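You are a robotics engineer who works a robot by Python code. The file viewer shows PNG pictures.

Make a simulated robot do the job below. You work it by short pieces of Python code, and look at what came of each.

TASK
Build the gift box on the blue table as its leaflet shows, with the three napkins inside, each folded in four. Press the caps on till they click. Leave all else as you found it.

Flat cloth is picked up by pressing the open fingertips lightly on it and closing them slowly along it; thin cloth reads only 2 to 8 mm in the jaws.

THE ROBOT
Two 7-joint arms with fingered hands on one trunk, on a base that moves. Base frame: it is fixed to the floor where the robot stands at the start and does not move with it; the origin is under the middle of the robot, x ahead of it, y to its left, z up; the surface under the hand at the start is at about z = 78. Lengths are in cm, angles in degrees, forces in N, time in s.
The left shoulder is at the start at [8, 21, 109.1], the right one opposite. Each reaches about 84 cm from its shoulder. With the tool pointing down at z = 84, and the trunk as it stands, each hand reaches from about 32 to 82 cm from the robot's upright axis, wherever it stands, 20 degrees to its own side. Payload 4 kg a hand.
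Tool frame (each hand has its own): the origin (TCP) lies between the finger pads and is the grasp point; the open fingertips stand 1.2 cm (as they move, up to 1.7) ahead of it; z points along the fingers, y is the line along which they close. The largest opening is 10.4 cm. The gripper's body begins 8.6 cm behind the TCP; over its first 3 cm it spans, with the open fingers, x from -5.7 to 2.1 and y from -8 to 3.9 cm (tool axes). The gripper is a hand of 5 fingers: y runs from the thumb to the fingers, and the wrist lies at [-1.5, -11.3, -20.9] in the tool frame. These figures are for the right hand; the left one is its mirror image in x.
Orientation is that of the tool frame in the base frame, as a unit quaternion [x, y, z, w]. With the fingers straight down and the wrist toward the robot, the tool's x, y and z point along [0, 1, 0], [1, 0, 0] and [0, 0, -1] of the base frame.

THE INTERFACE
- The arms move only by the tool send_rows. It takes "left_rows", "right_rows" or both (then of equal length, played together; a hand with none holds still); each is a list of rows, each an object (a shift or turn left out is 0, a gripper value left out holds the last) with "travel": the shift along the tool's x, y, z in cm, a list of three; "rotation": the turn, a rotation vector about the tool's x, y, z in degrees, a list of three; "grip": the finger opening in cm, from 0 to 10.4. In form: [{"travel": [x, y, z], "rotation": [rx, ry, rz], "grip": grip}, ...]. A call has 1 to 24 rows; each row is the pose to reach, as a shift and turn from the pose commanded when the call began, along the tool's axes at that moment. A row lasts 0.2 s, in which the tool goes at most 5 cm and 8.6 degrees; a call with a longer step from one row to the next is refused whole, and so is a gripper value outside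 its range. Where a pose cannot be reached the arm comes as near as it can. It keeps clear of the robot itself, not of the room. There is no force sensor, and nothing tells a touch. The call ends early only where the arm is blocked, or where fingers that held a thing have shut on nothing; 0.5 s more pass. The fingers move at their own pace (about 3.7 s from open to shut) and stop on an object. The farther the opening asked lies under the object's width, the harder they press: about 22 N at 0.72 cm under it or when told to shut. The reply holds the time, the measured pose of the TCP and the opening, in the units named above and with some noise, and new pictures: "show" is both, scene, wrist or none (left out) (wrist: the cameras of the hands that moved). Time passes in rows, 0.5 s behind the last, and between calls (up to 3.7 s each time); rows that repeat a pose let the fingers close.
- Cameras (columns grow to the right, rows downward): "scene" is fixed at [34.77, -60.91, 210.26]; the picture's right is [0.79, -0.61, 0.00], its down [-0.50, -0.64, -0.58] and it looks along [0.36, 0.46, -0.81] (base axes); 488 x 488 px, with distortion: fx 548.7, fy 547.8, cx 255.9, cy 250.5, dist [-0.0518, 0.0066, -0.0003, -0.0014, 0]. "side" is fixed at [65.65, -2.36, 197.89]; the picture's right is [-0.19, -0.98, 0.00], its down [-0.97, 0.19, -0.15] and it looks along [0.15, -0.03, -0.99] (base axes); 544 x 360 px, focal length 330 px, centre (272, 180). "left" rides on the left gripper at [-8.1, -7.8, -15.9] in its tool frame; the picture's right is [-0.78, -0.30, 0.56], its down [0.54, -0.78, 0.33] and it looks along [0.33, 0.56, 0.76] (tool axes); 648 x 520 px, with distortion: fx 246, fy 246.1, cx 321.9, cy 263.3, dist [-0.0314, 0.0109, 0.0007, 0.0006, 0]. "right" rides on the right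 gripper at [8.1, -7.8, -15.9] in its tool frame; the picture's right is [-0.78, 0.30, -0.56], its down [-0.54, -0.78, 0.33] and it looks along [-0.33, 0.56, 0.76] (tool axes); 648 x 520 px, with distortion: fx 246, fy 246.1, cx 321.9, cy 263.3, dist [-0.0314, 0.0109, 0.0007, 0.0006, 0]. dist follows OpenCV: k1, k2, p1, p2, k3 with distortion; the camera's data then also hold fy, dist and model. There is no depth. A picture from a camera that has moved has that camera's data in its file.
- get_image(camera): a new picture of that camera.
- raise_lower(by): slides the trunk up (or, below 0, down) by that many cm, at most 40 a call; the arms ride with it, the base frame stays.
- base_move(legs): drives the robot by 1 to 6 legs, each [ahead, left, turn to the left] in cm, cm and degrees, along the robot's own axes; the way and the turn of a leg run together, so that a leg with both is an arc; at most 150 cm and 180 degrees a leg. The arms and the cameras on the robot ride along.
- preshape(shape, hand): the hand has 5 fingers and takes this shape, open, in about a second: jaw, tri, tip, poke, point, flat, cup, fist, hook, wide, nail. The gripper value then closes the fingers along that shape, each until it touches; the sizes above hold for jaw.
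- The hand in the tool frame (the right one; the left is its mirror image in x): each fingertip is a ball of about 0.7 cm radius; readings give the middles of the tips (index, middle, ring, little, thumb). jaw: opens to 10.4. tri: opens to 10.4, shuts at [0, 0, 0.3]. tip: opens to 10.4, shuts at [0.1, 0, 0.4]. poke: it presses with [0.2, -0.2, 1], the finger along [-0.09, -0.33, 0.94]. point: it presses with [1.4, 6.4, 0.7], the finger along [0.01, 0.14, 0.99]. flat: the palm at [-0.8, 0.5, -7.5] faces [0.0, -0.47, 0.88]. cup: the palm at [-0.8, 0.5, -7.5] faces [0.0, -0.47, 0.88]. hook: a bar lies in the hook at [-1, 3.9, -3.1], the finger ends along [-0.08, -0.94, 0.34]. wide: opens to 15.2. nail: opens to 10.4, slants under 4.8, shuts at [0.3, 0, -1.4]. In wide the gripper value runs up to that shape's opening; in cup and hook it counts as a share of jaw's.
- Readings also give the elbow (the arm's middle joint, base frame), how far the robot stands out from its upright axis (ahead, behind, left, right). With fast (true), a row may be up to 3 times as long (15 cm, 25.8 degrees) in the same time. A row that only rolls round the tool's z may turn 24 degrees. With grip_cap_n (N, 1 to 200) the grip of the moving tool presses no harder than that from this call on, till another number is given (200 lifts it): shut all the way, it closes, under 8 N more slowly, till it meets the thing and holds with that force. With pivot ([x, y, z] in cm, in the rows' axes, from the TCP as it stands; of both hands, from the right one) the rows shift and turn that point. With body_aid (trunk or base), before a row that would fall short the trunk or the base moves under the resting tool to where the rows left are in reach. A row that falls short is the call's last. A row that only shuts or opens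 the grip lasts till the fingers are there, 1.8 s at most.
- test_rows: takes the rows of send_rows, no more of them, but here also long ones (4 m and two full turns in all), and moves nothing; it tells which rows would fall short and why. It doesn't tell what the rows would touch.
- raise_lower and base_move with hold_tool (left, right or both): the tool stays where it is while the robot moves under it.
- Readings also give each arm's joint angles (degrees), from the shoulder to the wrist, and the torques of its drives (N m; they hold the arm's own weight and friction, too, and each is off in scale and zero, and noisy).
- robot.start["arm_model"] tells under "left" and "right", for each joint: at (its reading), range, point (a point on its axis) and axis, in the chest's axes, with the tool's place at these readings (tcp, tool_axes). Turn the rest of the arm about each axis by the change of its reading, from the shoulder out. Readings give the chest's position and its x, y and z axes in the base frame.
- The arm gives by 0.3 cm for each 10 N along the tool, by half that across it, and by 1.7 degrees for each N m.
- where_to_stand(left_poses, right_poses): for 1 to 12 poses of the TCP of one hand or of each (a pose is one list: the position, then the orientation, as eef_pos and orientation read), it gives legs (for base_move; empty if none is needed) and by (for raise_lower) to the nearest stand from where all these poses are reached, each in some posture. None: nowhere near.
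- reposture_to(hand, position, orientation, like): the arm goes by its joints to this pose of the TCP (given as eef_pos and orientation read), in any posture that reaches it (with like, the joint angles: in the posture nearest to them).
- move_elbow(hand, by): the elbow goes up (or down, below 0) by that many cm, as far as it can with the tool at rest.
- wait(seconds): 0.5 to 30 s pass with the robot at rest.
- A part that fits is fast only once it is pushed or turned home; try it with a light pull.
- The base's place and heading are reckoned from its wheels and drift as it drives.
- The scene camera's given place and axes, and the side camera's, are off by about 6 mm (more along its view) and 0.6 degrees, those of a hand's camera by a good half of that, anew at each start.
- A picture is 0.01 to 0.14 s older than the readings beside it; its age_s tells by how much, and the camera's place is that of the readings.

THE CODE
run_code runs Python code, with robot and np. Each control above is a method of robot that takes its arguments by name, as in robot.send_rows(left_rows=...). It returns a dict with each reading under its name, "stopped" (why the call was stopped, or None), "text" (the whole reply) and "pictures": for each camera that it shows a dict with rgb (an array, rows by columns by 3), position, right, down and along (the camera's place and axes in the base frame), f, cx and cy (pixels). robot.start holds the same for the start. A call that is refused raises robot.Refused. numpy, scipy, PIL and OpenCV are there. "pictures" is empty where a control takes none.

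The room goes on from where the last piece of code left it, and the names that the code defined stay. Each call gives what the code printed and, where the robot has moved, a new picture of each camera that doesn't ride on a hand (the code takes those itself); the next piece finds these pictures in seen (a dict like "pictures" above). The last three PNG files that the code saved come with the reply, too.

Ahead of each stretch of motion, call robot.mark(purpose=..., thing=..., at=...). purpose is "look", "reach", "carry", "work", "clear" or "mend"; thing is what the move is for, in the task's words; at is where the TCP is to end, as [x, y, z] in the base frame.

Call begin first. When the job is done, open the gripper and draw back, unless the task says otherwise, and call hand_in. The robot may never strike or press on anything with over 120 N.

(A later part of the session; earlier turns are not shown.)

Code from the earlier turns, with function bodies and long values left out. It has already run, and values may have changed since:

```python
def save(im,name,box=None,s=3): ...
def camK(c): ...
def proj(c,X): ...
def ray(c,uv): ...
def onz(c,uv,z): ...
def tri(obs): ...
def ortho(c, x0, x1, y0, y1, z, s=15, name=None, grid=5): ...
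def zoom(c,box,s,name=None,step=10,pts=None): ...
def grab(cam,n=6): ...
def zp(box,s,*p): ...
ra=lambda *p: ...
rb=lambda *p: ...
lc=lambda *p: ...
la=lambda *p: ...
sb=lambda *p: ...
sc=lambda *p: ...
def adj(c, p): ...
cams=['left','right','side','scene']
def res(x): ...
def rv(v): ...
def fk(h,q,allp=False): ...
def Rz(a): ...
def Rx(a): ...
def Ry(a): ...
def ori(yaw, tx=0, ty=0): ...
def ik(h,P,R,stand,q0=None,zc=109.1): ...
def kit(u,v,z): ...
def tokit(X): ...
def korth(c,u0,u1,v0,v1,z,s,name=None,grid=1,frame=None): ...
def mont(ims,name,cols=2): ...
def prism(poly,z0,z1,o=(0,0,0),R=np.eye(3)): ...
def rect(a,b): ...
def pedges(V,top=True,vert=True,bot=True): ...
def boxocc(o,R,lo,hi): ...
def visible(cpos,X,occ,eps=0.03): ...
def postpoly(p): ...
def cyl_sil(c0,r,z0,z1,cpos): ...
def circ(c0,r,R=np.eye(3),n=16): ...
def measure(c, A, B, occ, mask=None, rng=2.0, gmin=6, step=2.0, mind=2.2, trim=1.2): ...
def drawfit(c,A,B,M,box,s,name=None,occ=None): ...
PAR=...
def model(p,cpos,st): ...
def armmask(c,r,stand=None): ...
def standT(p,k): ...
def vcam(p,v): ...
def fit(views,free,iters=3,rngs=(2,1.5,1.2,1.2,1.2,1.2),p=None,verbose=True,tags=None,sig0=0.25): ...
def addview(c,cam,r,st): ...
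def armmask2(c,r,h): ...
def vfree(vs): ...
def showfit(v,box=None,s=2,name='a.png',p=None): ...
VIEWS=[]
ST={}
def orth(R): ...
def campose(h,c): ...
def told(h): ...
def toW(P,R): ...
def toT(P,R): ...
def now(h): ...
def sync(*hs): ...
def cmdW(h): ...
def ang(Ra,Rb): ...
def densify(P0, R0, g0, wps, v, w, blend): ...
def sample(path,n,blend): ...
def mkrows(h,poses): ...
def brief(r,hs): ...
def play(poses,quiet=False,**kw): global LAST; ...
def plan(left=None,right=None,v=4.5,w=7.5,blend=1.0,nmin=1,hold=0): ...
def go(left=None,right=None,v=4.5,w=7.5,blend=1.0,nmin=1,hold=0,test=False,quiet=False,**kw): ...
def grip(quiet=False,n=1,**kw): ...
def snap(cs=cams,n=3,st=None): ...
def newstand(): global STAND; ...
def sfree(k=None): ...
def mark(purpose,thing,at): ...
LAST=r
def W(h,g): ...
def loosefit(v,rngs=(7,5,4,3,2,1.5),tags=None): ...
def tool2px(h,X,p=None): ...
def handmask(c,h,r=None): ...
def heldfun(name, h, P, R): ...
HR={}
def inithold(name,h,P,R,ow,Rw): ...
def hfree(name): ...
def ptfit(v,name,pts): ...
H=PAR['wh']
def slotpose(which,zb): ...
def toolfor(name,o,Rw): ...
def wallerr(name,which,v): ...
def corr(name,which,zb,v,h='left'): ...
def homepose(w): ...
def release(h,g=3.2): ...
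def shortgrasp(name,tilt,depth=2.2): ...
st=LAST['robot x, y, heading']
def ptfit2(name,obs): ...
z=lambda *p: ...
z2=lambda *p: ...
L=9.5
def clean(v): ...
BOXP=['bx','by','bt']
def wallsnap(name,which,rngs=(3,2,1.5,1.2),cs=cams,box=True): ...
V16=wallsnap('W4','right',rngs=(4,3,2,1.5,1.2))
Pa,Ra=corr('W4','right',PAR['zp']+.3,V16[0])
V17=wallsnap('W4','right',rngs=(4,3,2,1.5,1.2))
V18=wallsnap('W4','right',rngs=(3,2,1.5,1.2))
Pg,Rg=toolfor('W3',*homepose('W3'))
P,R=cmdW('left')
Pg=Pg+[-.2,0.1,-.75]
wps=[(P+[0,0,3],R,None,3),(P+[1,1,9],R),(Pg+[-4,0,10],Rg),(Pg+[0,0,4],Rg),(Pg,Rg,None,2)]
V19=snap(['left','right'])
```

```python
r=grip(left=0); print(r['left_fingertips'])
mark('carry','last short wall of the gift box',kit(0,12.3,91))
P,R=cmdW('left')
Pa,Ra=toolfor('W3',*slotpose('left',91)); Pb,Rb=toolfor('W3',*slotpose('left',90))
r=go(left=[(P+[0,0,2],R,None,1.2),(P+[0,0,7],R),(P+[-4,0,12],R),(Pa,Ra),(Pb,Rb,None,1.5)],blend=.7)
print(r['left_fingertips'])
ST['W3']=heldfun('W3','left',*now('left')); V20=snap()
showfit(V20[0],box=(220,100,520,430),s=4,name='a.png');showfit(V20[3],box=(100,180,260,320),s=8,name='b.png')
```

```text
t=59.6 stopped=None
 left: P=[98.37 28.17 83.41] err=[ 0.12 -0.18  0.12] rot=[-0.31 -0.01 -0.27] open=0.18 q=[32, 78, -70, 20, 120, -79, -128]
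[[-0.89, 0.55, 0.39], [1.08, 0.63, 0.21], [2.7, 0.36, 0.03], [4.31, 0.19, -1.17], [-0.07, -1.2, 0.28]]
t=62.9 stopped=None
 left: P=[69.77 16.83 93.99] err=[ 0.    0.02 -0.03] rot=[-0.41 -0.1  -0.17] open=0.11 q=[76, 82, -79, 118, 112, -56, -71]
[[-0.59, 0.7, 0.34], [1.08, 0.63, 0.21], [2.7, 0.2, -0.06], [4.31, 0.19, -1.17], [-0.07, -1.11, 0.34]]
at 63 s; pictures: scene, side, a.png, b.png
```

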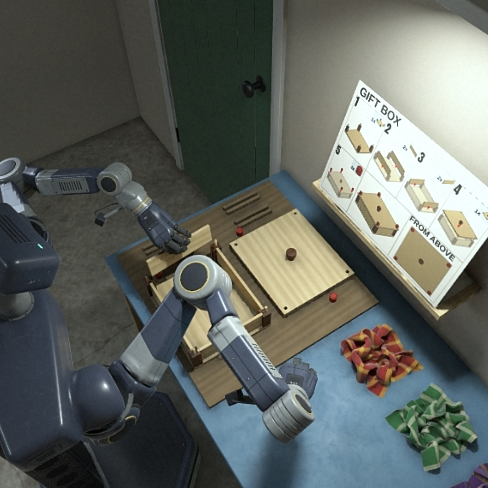

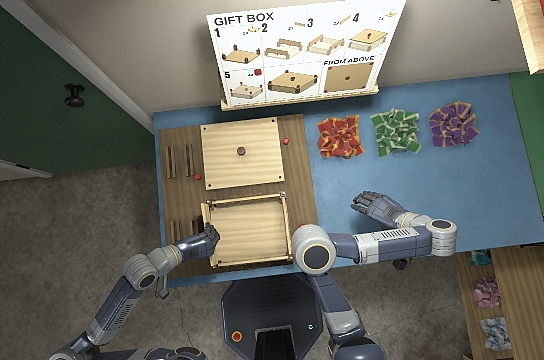

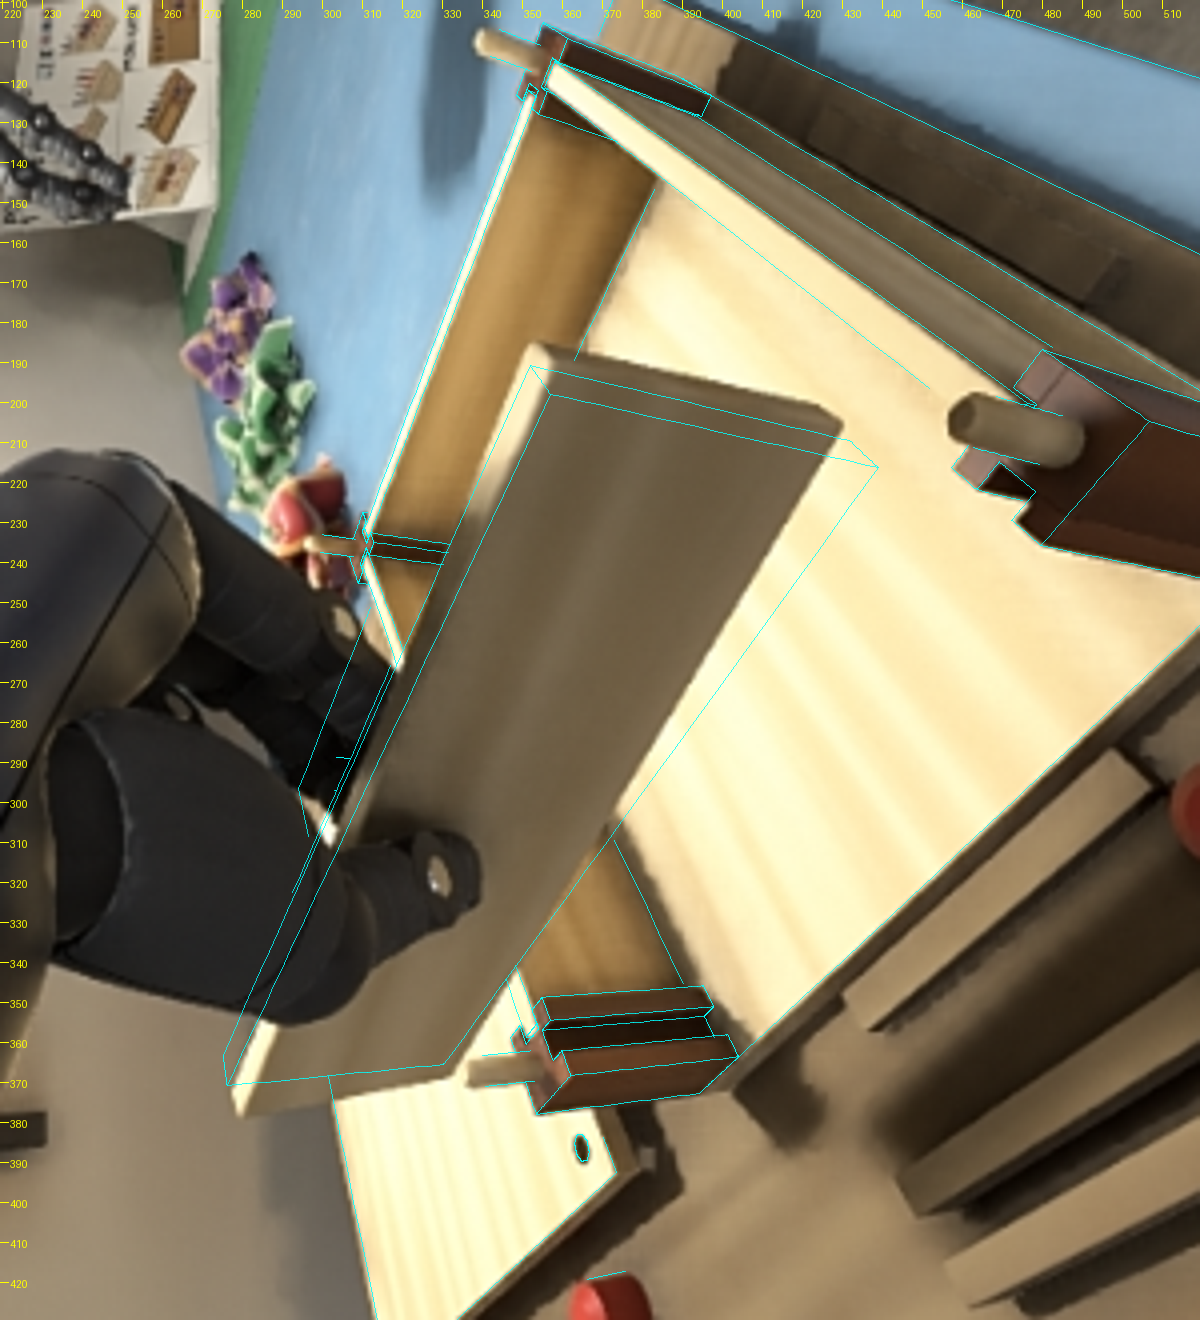

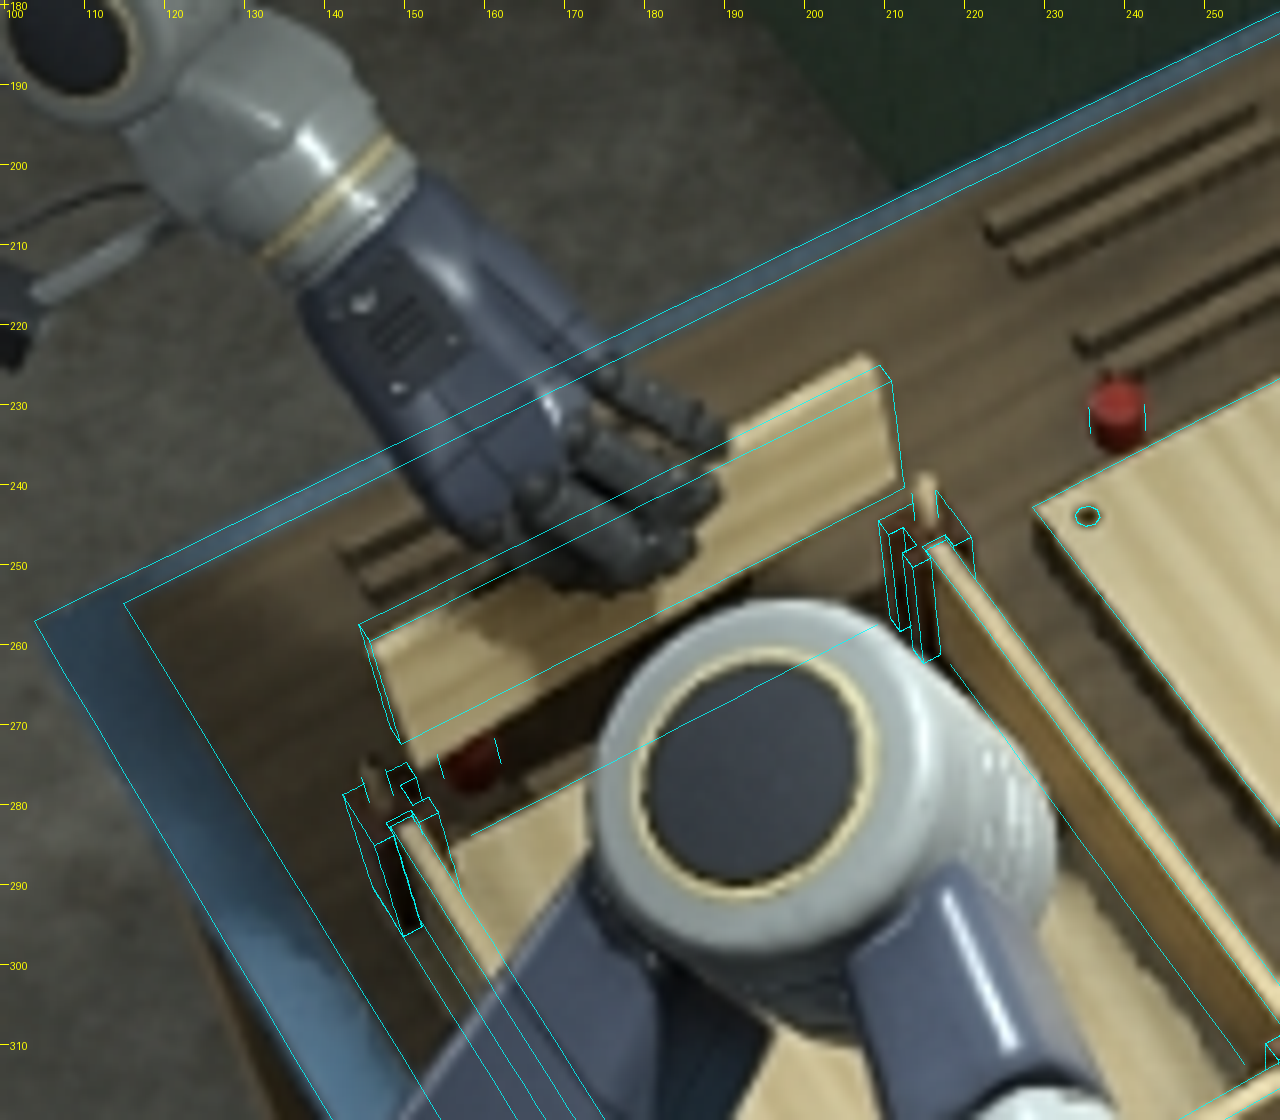

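```python
for v in V20: v['skip']=['set']
fit(V20,vfree(V20),2,rngs=(3,2),tags=['post','base','lid','board','pin','table'],verbose=False)
z=lambda *p:zp((220,100),4,*p); z2=lambda *p:zp((100,180),8,*p)
ptfit2('W3',[(V20[0],[((-L,-.4,H),z(535,342)),((-L,.4,H),z(553,365)),((-L,.4,0),z(843,426)),((-L,-.4,0),z(817,404)),((L,.4,H),z(240,1116)),((L,.4,0),z(453,1077))]),
 (V20[3],[((-L,-.4,0),z2(413,767)),((L,.4,H),z2(863,352))])])
fit(V20,hfree('W3')+vfree(V20),3,rngs=(2,1.5,1.2)); wallerr('W3','left',V20[0])
r=go(left=[corr('W3','left',PAR['zp']+2.8,V20[0]),corr('W3','left',PAR['zp']+.5,V20[0])+(None,1.)],w=5,blend=.5)
V21=wallsnap('W3','left',rngs=(4,3,2,1.5,1.2))
showfit(V21[0],box=(220,130,520,430),s=4,name='a.png');showfit(V21[1],box=(60,0,330,100),s=5,name='b.png')
```

```text
[ 0.12 -0.02 -0.18 -2.16  1.78 -6.61] [-1.48 -0.25  0.72 -0.07  1.16  0.22 -0.29  0.27 -0.05  0.57 -0.08 -0.61  0.93  0.9   0.08  0.19]
left70:1257/0.22 right71:1195/0.28 side72:646/0.17 scene73:757/0.13
W3h0=0.10(0.01), W3h1=-0.04(0.01), W3h2=-0.25(0.01), W3h3=-1.80(0.13), W3h4=1.87(0.06), W3h5=-6.57(0.11)
end 1 bottom [-0.08  0.32  3.45] top [-0.18  0.9   3.42]
end -1 bottom [-0.01 -1.22  3.27] top [-0.11 -0.65  3.24]
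t=64.2 stopped=None
 left: P=[69.87 16.8  91.15] err=[-0.01 -0.05 -0.02] rot=[-0.15  0.14 -0.32] open=0.04 q=[72, 82, -82, 116, 109, -59, -74]
left74:1561/0.22 right75:1247/0.23 side76:637/0.16 scene77:735/0.11
W3h0=0.16(0.01), W3h1=-0.10(0.01), W3h2=-0.27(0.01), W3h3=-2.01(0.14), W3h4=3.10(0.06), W3h5=-6.20(0.09), bx=68.84(0.01), by=4.65(0.01), bt=-4.85(0.02)
end 1 bottom [ 0.11 -0.09  0.72] top [-0.   -0.09  0.72]
end -1 bottom [0.11 0.1  0.38] top [0.   0.1  0.38]
at 64 s; pictures: scene, side, a.png, b.png
```

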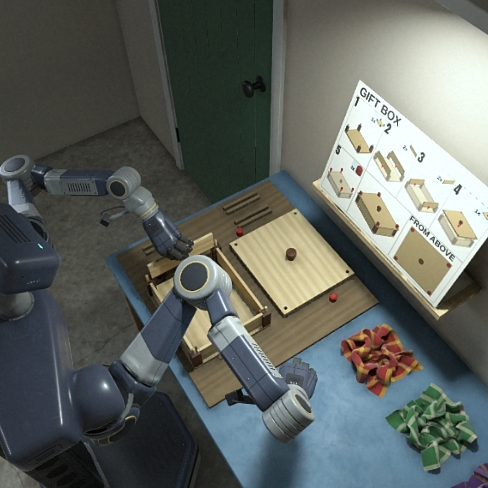

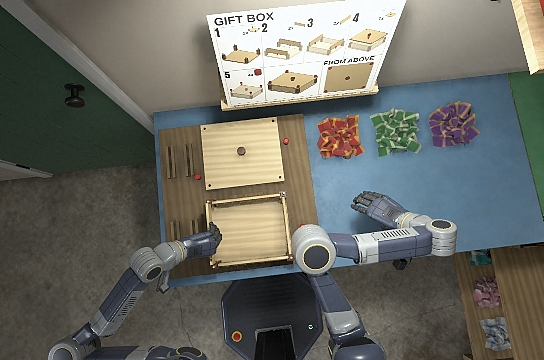

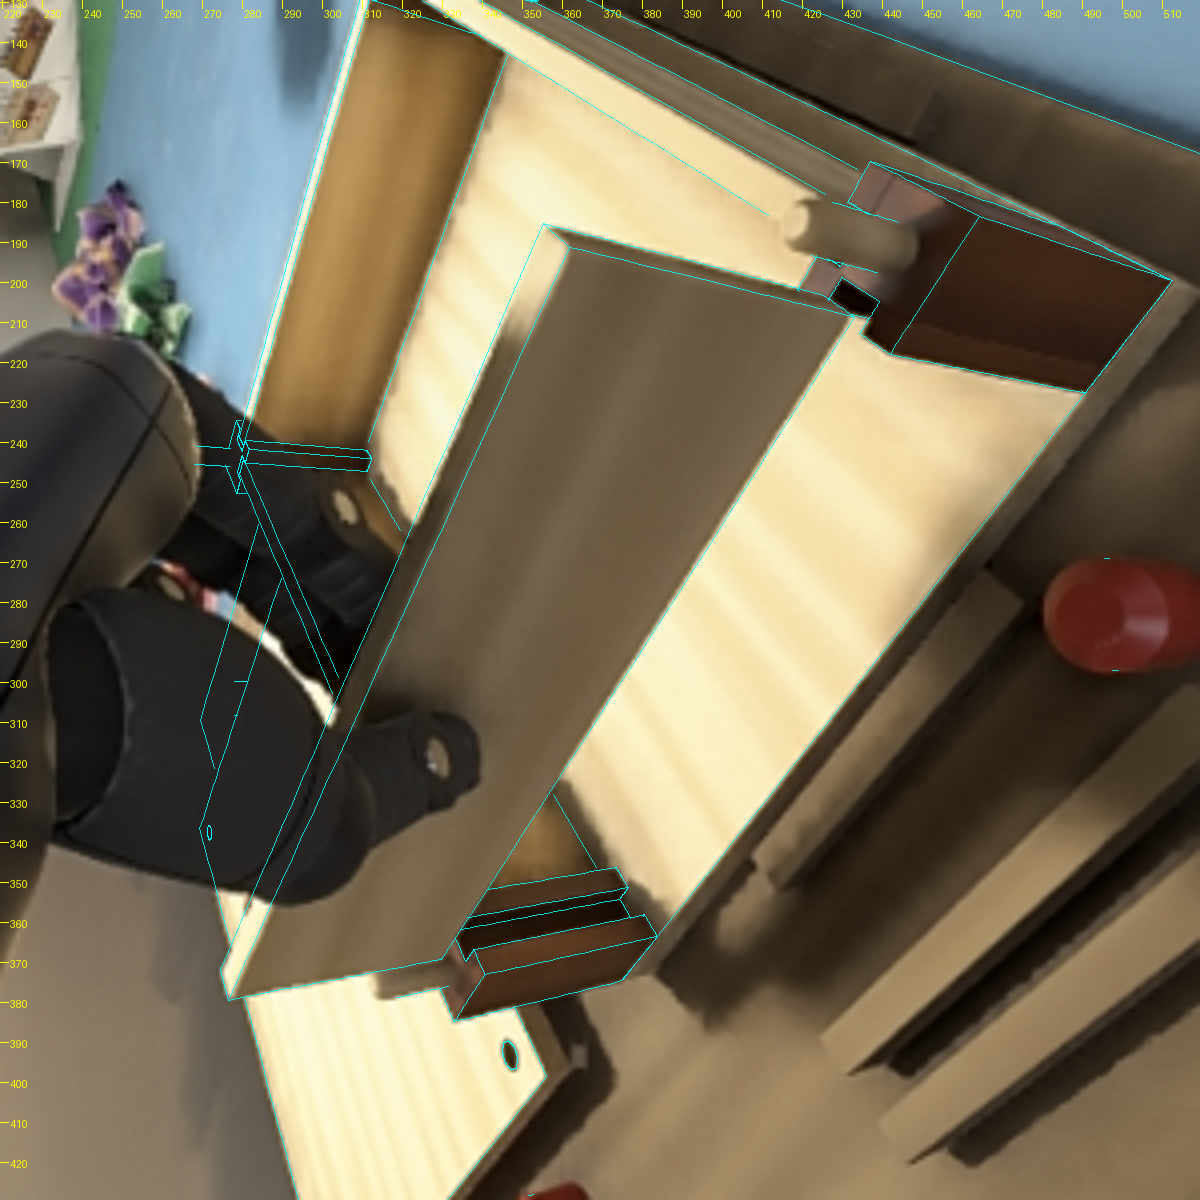

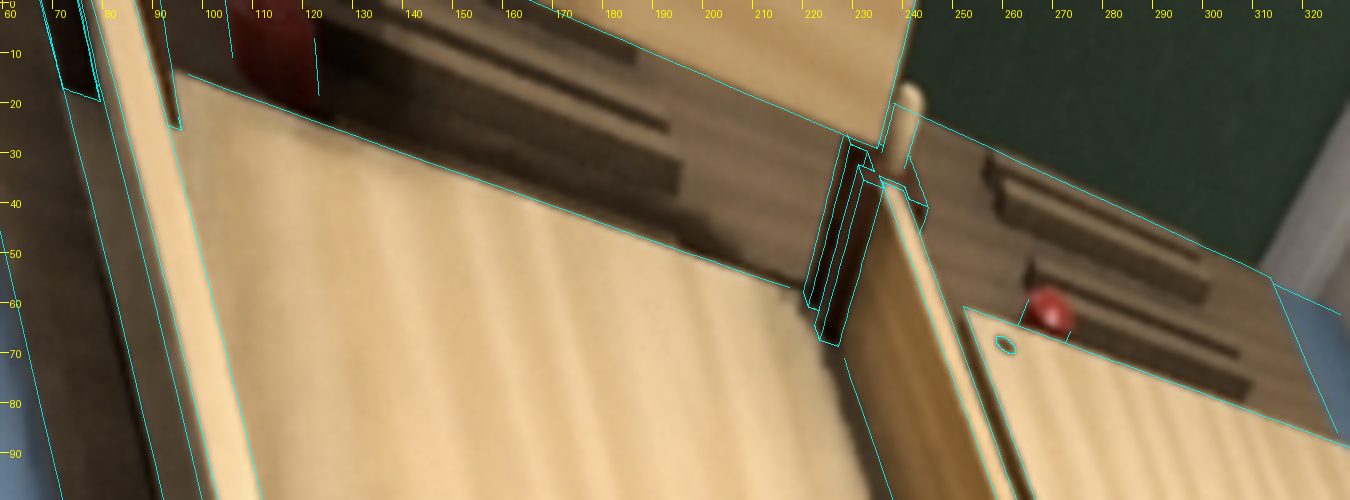

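```python
Pa,Ra=corr('W3','left',PAR['zp']+.35,V21[0])
r=go(left=[(Pa,Ra,None,.15),(Pa+[0,0,-1.1],Ra,None,.35)],blend=0)
V22=wallsnap('W3','left',rngs=(4,3,2,1.5,1.2))
showfit(V22[0],box=(220,130,520,430),s=4,name='a.png')
```

```text
t=65.4 stopped=None
 left: P=[69.86 16.86 89.92] err=[0.01 0.02 0.05] rot=[-0.34 -0.11 -0.37] open=0.04 q=[72, 81, -85, 116, 108, -57, -75]
left78:1211/0.21 right79:1250/0.22 side80:645/0.17 scene81:724/0.12
W3h0=0.15(0.01), W3h1=-0.09(0.01), W3h2=-0.22(0.01), W3h3=-2.35(0.13), W3h4=3.14(0.06), W3h5=-6.34(0.08), bx=68.85(0.01), by=4.65(0.01), bt=-4.85(0.02)
end 1 bottom [ 0.03 -0.01 -0.69] top [ 0.01  0.05 -0.69]
end -1 bottom [ 0.03  0.02 -0.77] top [ 0.01  0.08 -0.77]
at 65 s; pictures: scene, side, a.png
```

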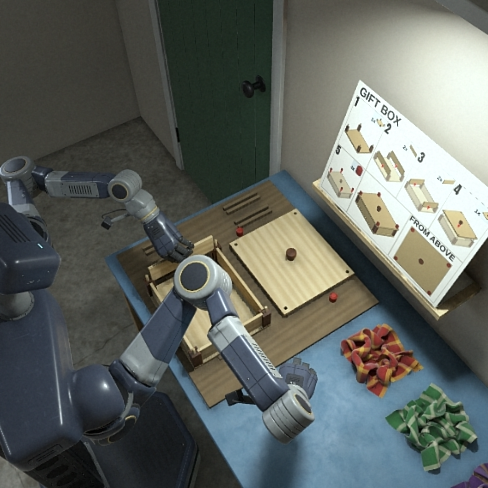

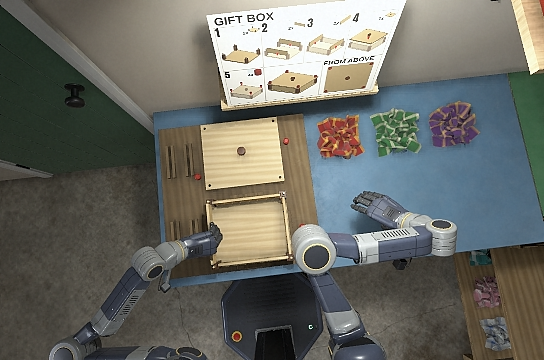

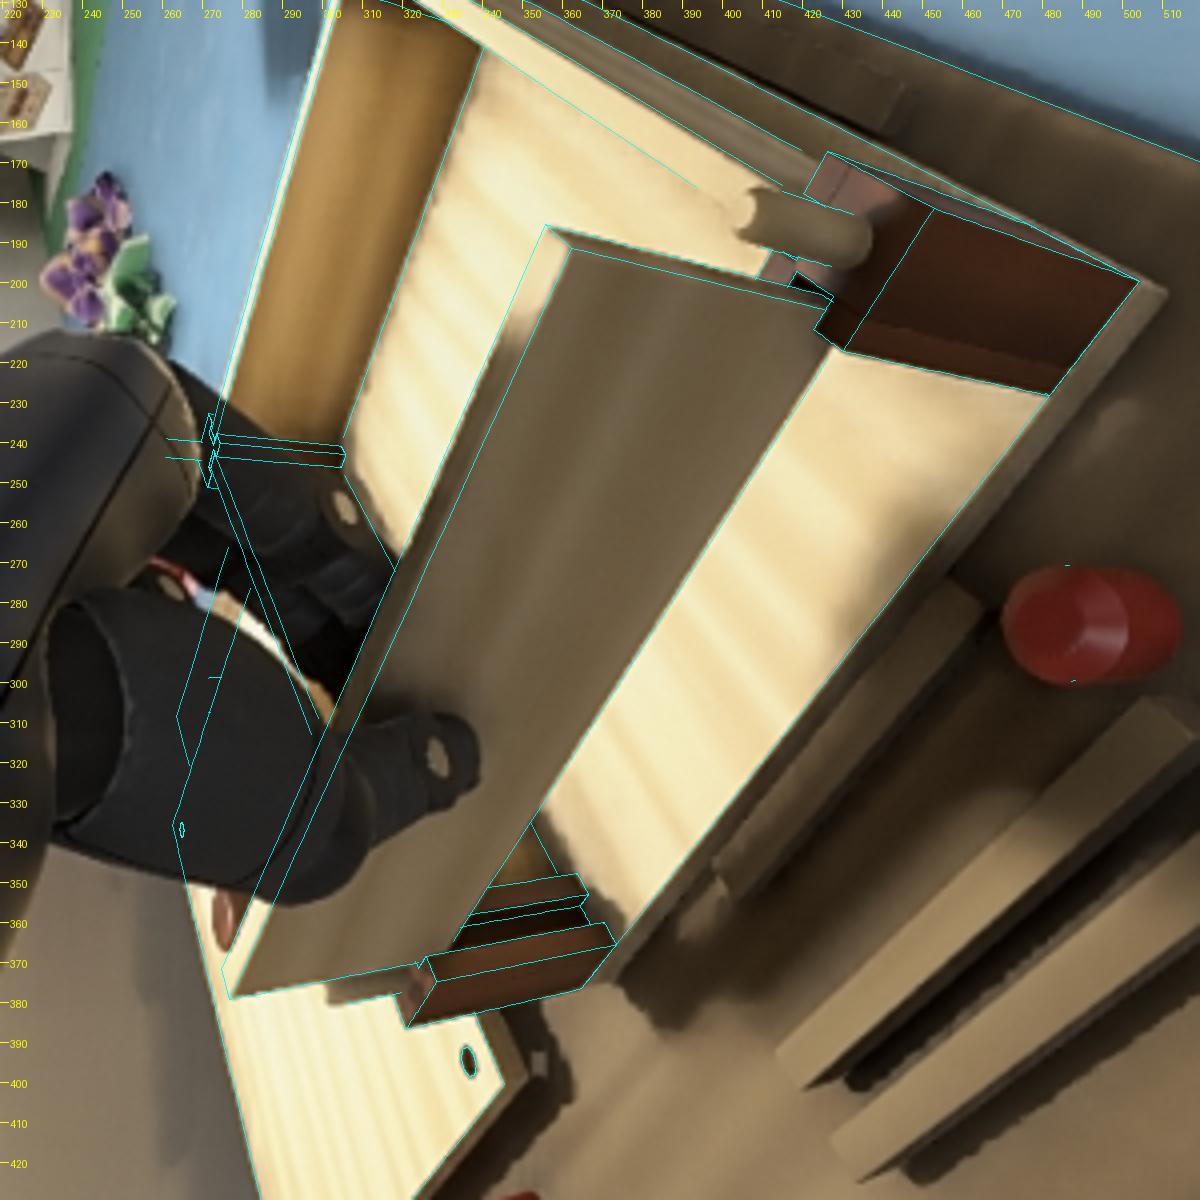

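```python
P,R=cmdW('left')
mark('work','last short wall of the gift box',P+[0,0,-5.3])
r=go(left=[(P+[0,0,-4.6],R,None,1.2),(P+[0,0,-5.33],R,None,.4)],blend=0.5)
V23=wallsnap('W3','left',rngs=(3,2,1.5,1.2))
showfit(V23[0],box=(200,100,520,430),s=4,name='a.png')
TH=-4.7;BC=np.array([PAR['bx'],PAR['by'],0]);ZT=78.0
S1={k:vcam(PAR,v) for k,v in zip(cams,V23)}
def kview(c,name=None,u0=-22,u1=45,v0=-100,v1=-15,z=ZT,s=16,grid=5): return korth(c,u0,u1,v0,v1,z,s,name,grid)
C0={k:vcam(PAR,v) for k,v in zip(cams,VIEWS[:4])}
kview(C0['side'],'b.png',15,42,-92,-22,79,21); kview(C0['scene'],'c.png',15,42,-92,-22,79,21)
```

```text
t=66.9 stopped=None
 left: P=[69.83 16.81 84.62] err=[-0.02 -0.04  0.08] rot=[-0.4  -0.11 -0.33] open=0.0 q=[73, 75, -94, 115, 101, -53, -80]
left82:716/0.20 right83:1194/0.21 side84:629/0.17 scene85:705/0.12
W3h0=0.14(0.02), W3h1=-0.18(0.02), W3h2=-0.25(0.01), W3h3=0.73(0.44), W3h4=2.20(0.12), W3h5=-4.22(0.27), bx=68.84(0.01), by=4.66(0.01), bt=-4.84(0.02)
end 1 bottom [ 0.    0.27 -6.  ] top [-0.   -0.07 -6.01]
end -1 bottom [ 0.   0.4 -6. ] top [ 0.    0.06 -6.01]
at 67 s; pictures: scene, side, a.png, b.png, c.png
```

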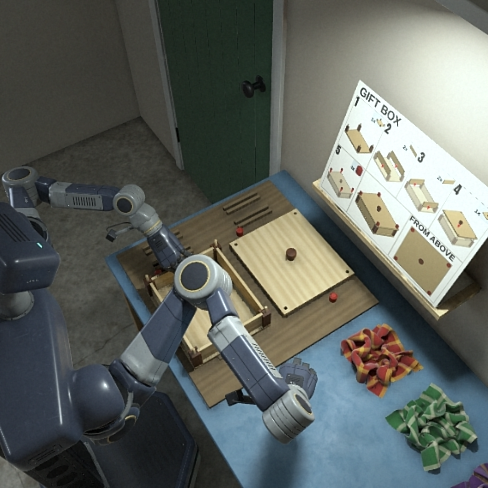

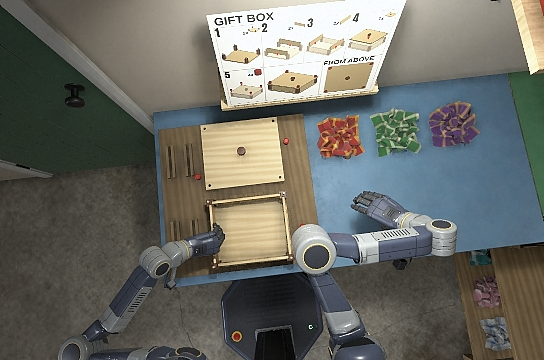

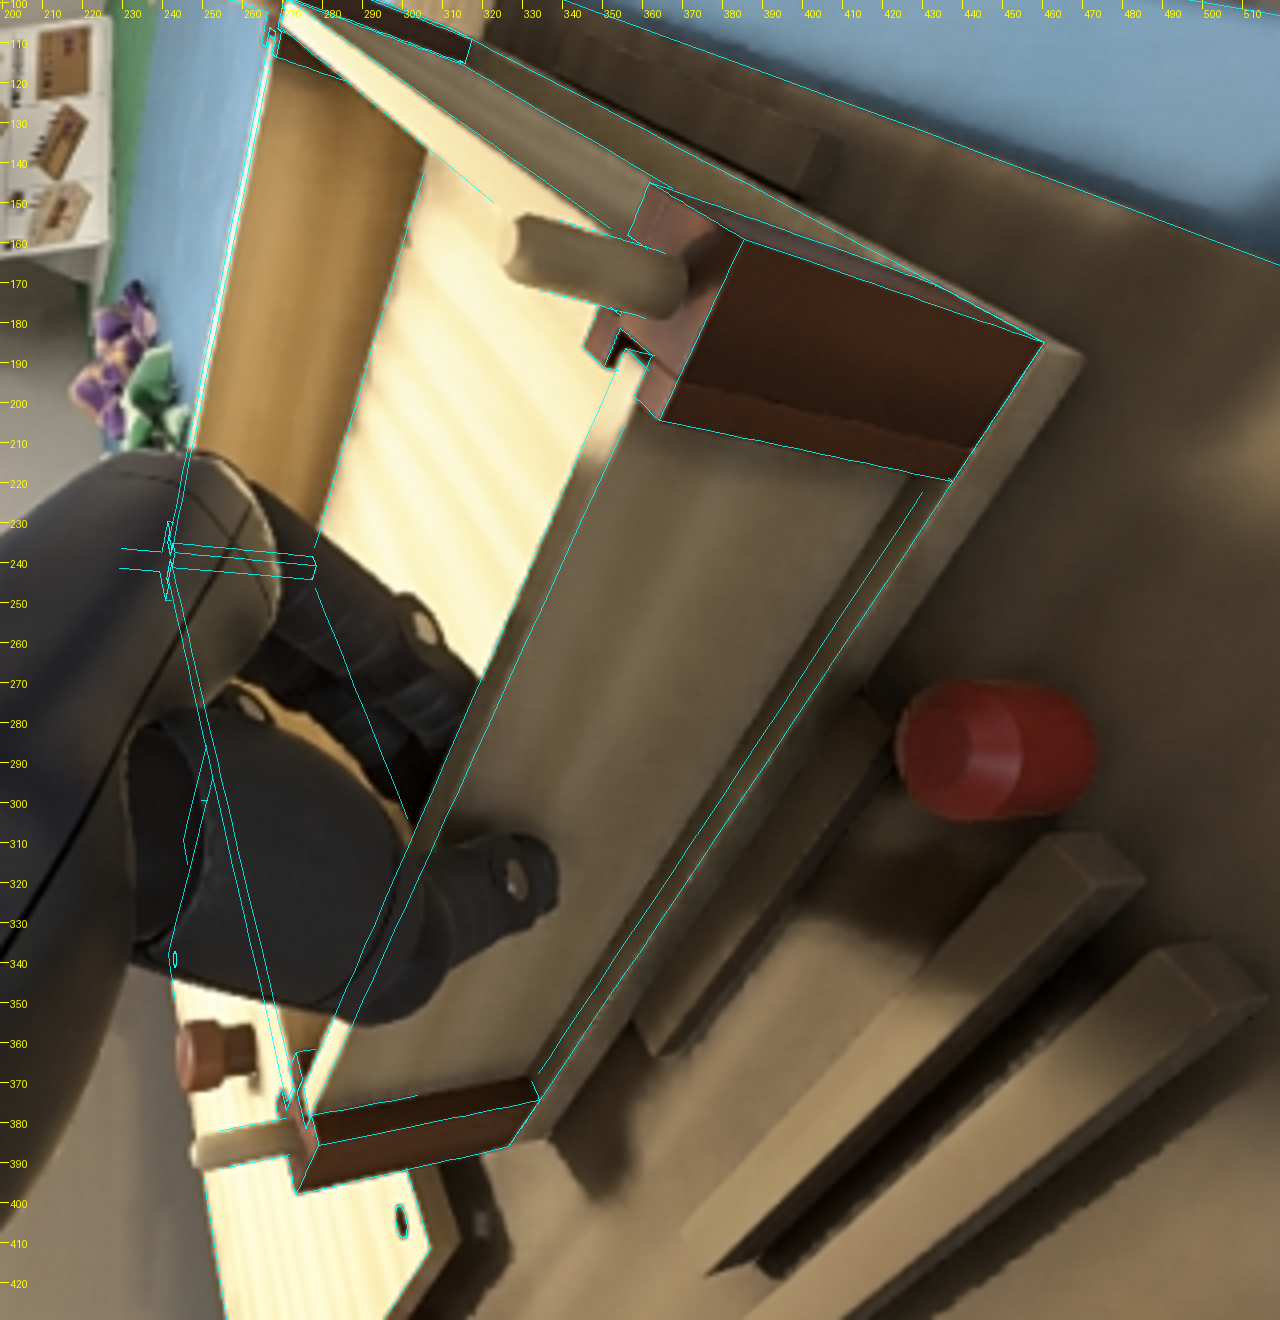

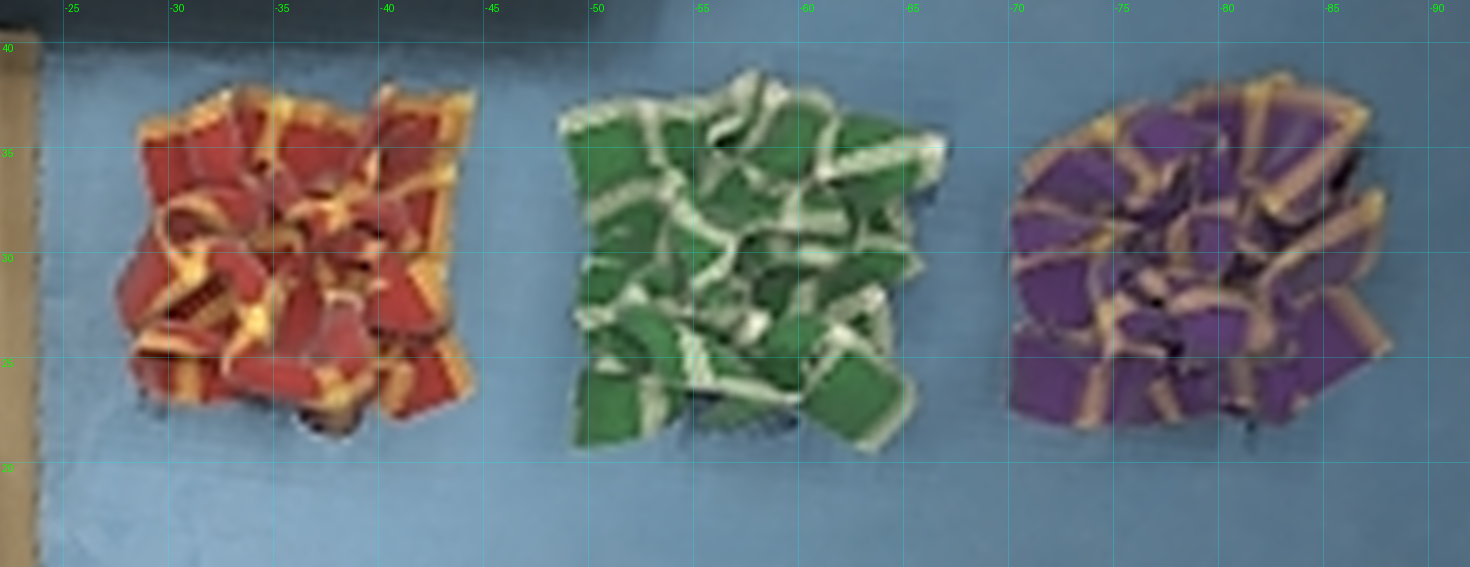

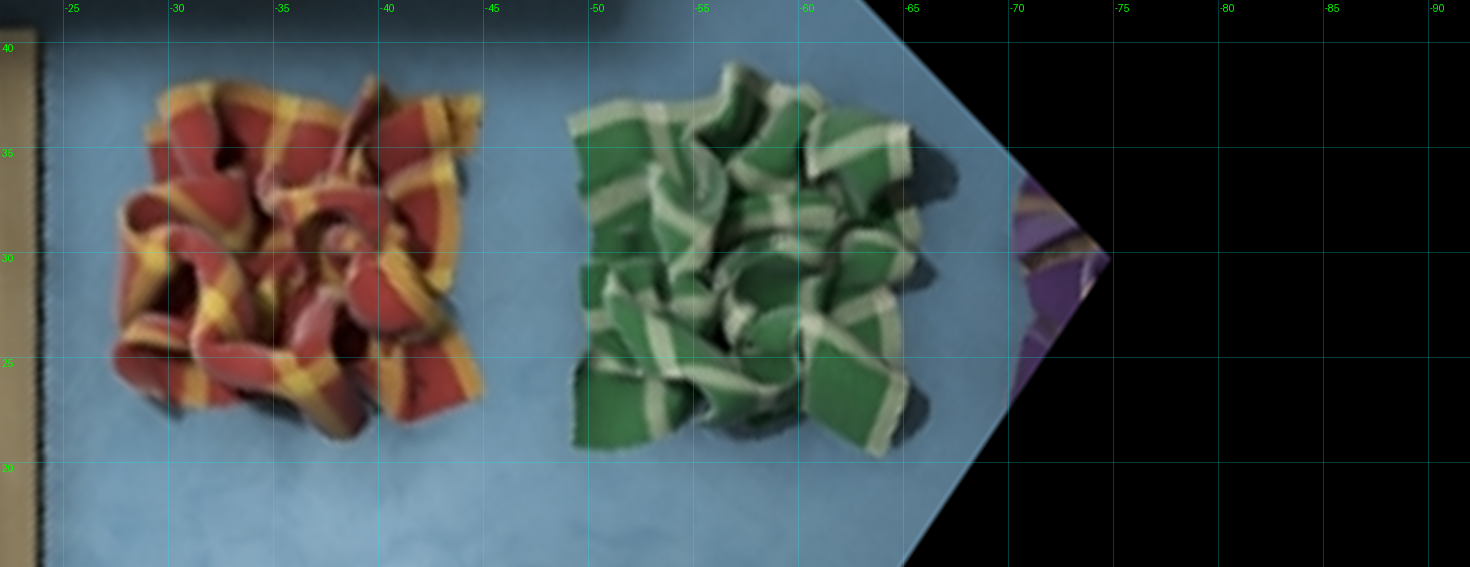

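```python
def K(u,v,z,yaw=0,tx=0,ty=0): return kit(u,v,z),ori(yaw+TH,tx,ty)
P,R=cmdW('left')
mark('clear','last short wall of the gift box',kit(10,12,98))
release('left'); ST['W3']='left'
wl=[(P+[0,0,3],R,None,3),(P+[0,0,9],R),K(10,12,98,-20)+(5,)]
wr=[K(4,-27,99,35)+(5,),K(10,-18,98,20)]
go(left=wl,right=wr,test=True)
r=go(left=wl,right=wr)
V24=snap()
for v in V24: v['skip']=[]
fit(V24,vfree(V24)+BOXP,3,rngs=(3,2,1.5))
showfit(V24[0],name='a.png');showfit(V24[1],name='b.png')
print(tokit(np.r_[toW(np.r_[LAST['robot x, y, heading'][:2],0],np.eye(3))[0]]),LAST['robot x, y, heading'],LAST['stands out'])
```

```text
14 rows; every row is in reach
left fingertips at the last pose, as now bent (base frame): [[81.9, 14.1, 97.8], [82.7, 15.6, 97.8], [83.3, 17.0, 98.2], [84.2, 18.4, 99.4], [77.9, 16.6, 97.9]]
right fingertips at the last pose, as now bent (base frame): [[83.0, -12.1, 97.7], [83.6, -13.7, 97.6], [84.0, -15.4, 98.0], [84.2, -16.9, 99.9], [71.9, -15.8, 97.8]]
t=72.4 stopped=None
 left: P=[79.75 15.76 98.03] err=[-0.04 -0.04  0.03] rot=[-0.23  0.02 -0.22] open=4.96 q=[49, 99, -76, 101, 81, -71, 35]
 right: P=[ 77.28 -14.    97.99] err=[-0.06  0.1  -0.01] rot=[-0.11  0.14  0.06] open=5.03 q=[-52, 98, 75, 102, -66, -90, -68]
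left86:1937/0.20 right87:1658/0.16 side88:635/0.17 scene89:777/0.15
bx=68.83(0.01), by=4.65(0.01), bt=-4.86(0.02)
[-41.83  -2.57   0.  ] [27.31, 5.52, -4.8] [59.0, 27.0, 52.0, 30.0]
at 72 s; pictures: scene, side, a.png, b.png
```

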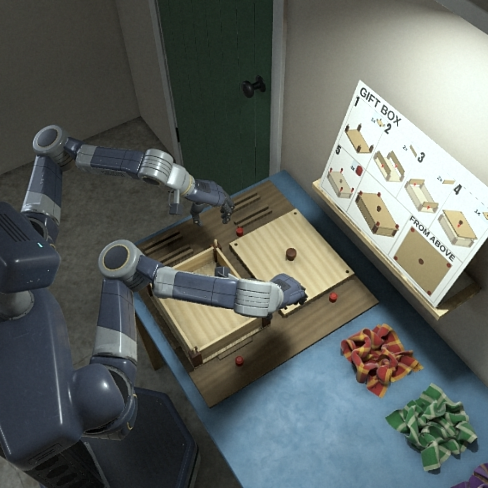

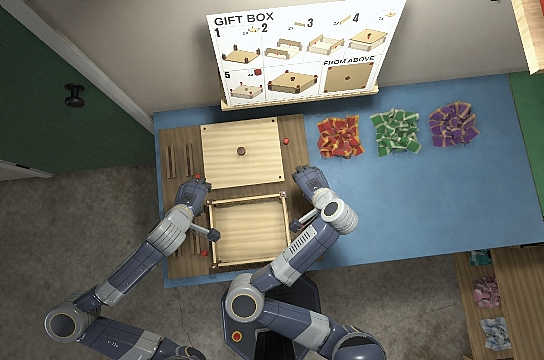

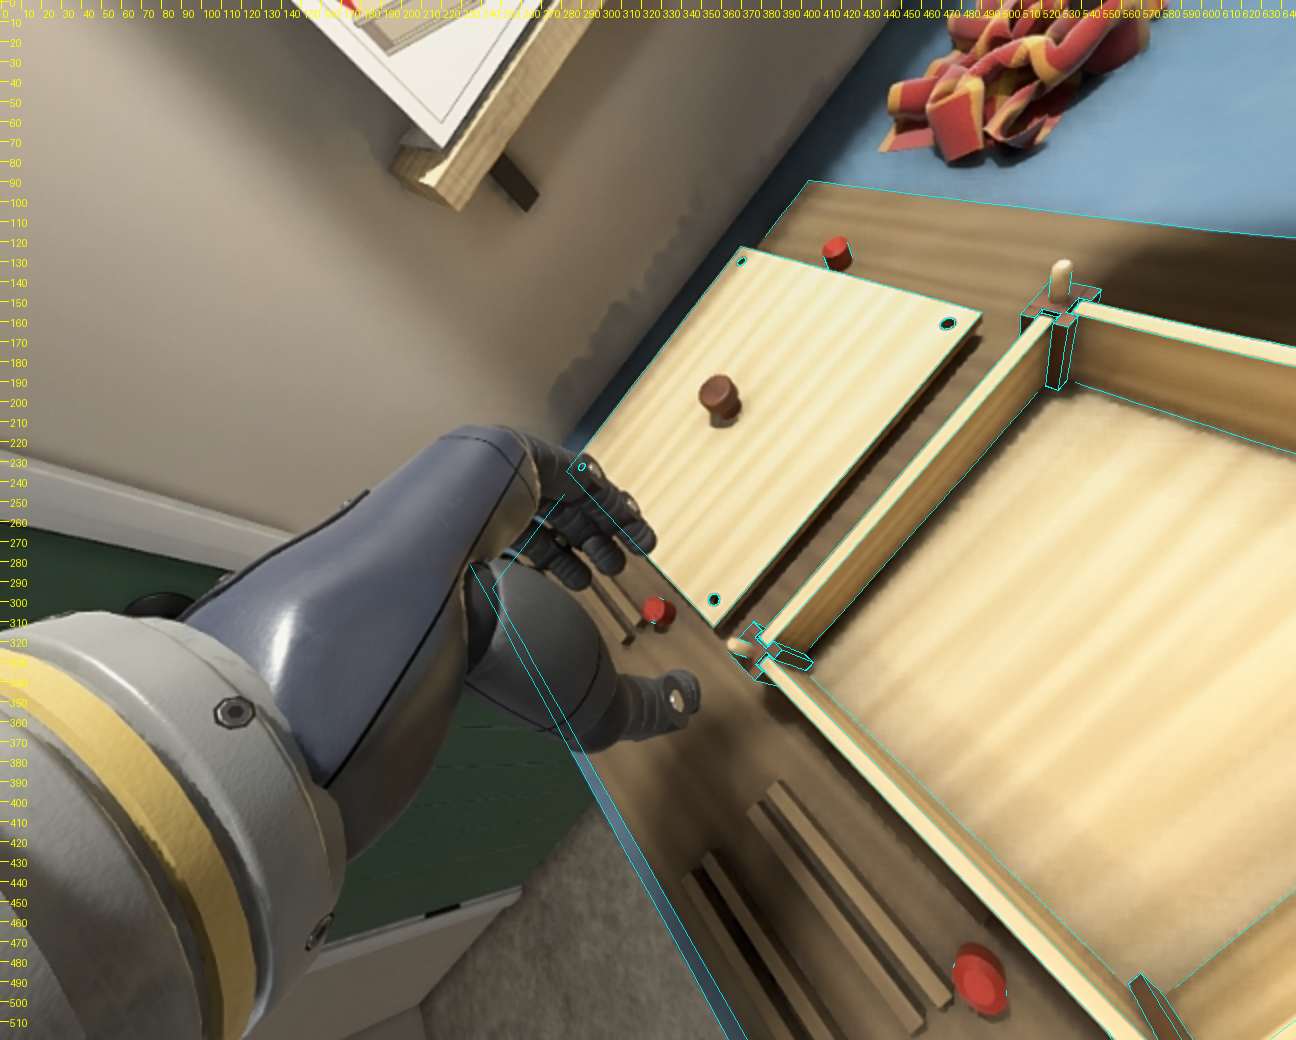

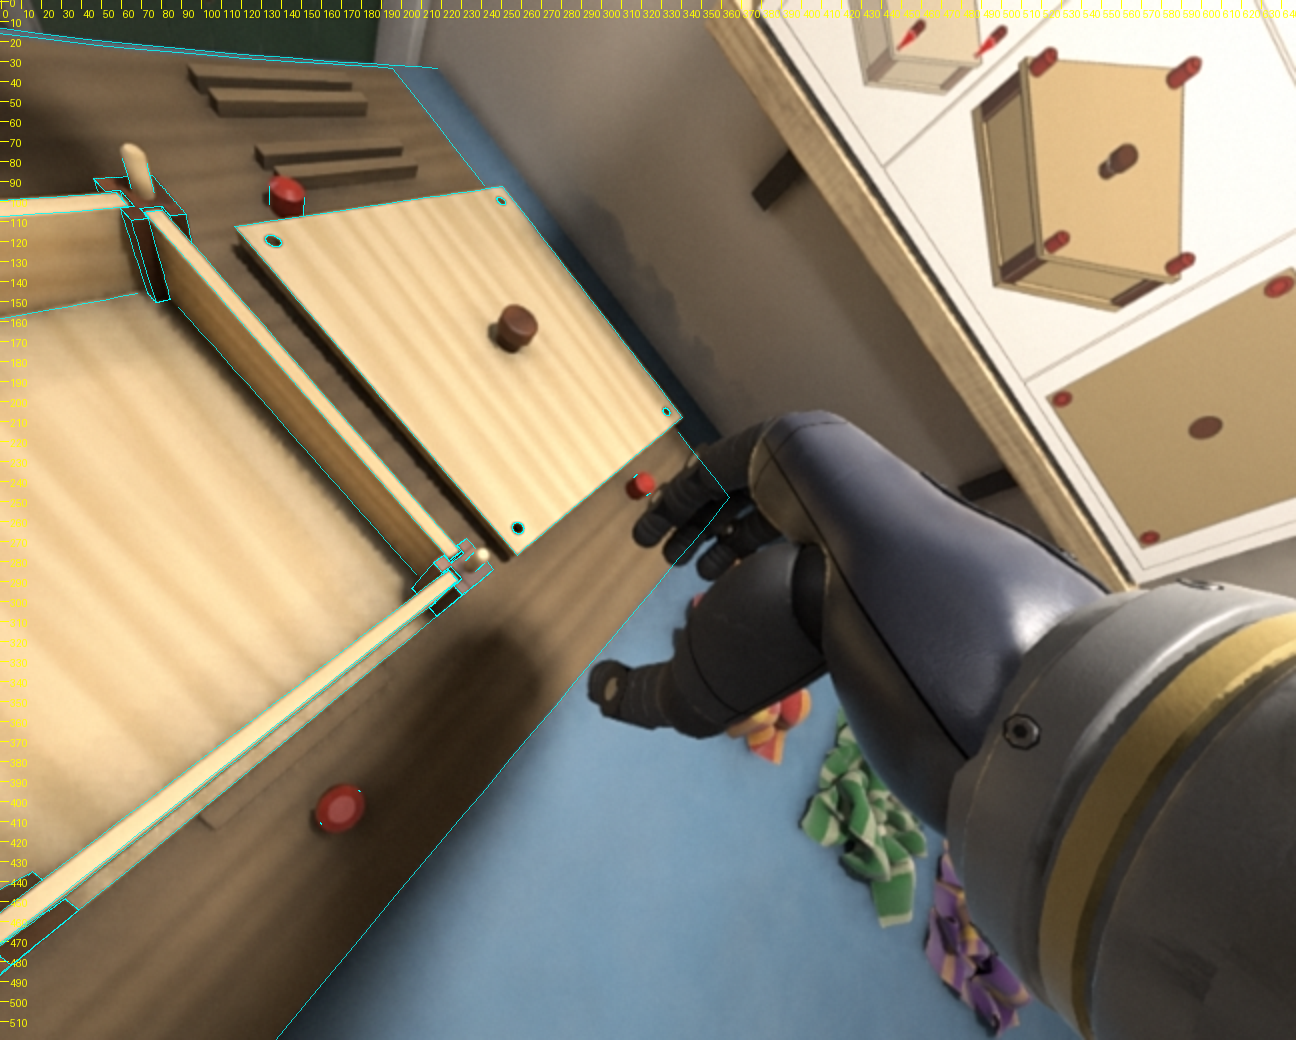

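```python
mark('reach','green napkin',kit(7,-57,98))
r=robot.base_move(legs=[[-3,-54,0]]); LAST=r
print(r['stopped'],r['robot x, y, heading'])
newstand()
V25=snap()
showfit(V25[0],name='a.png');showfit(V25[1],name='b.png')
```

```text
None [19.22, -50.84, -5.0]
at 78 s; pictures: scene, side, a.png, b.png
```

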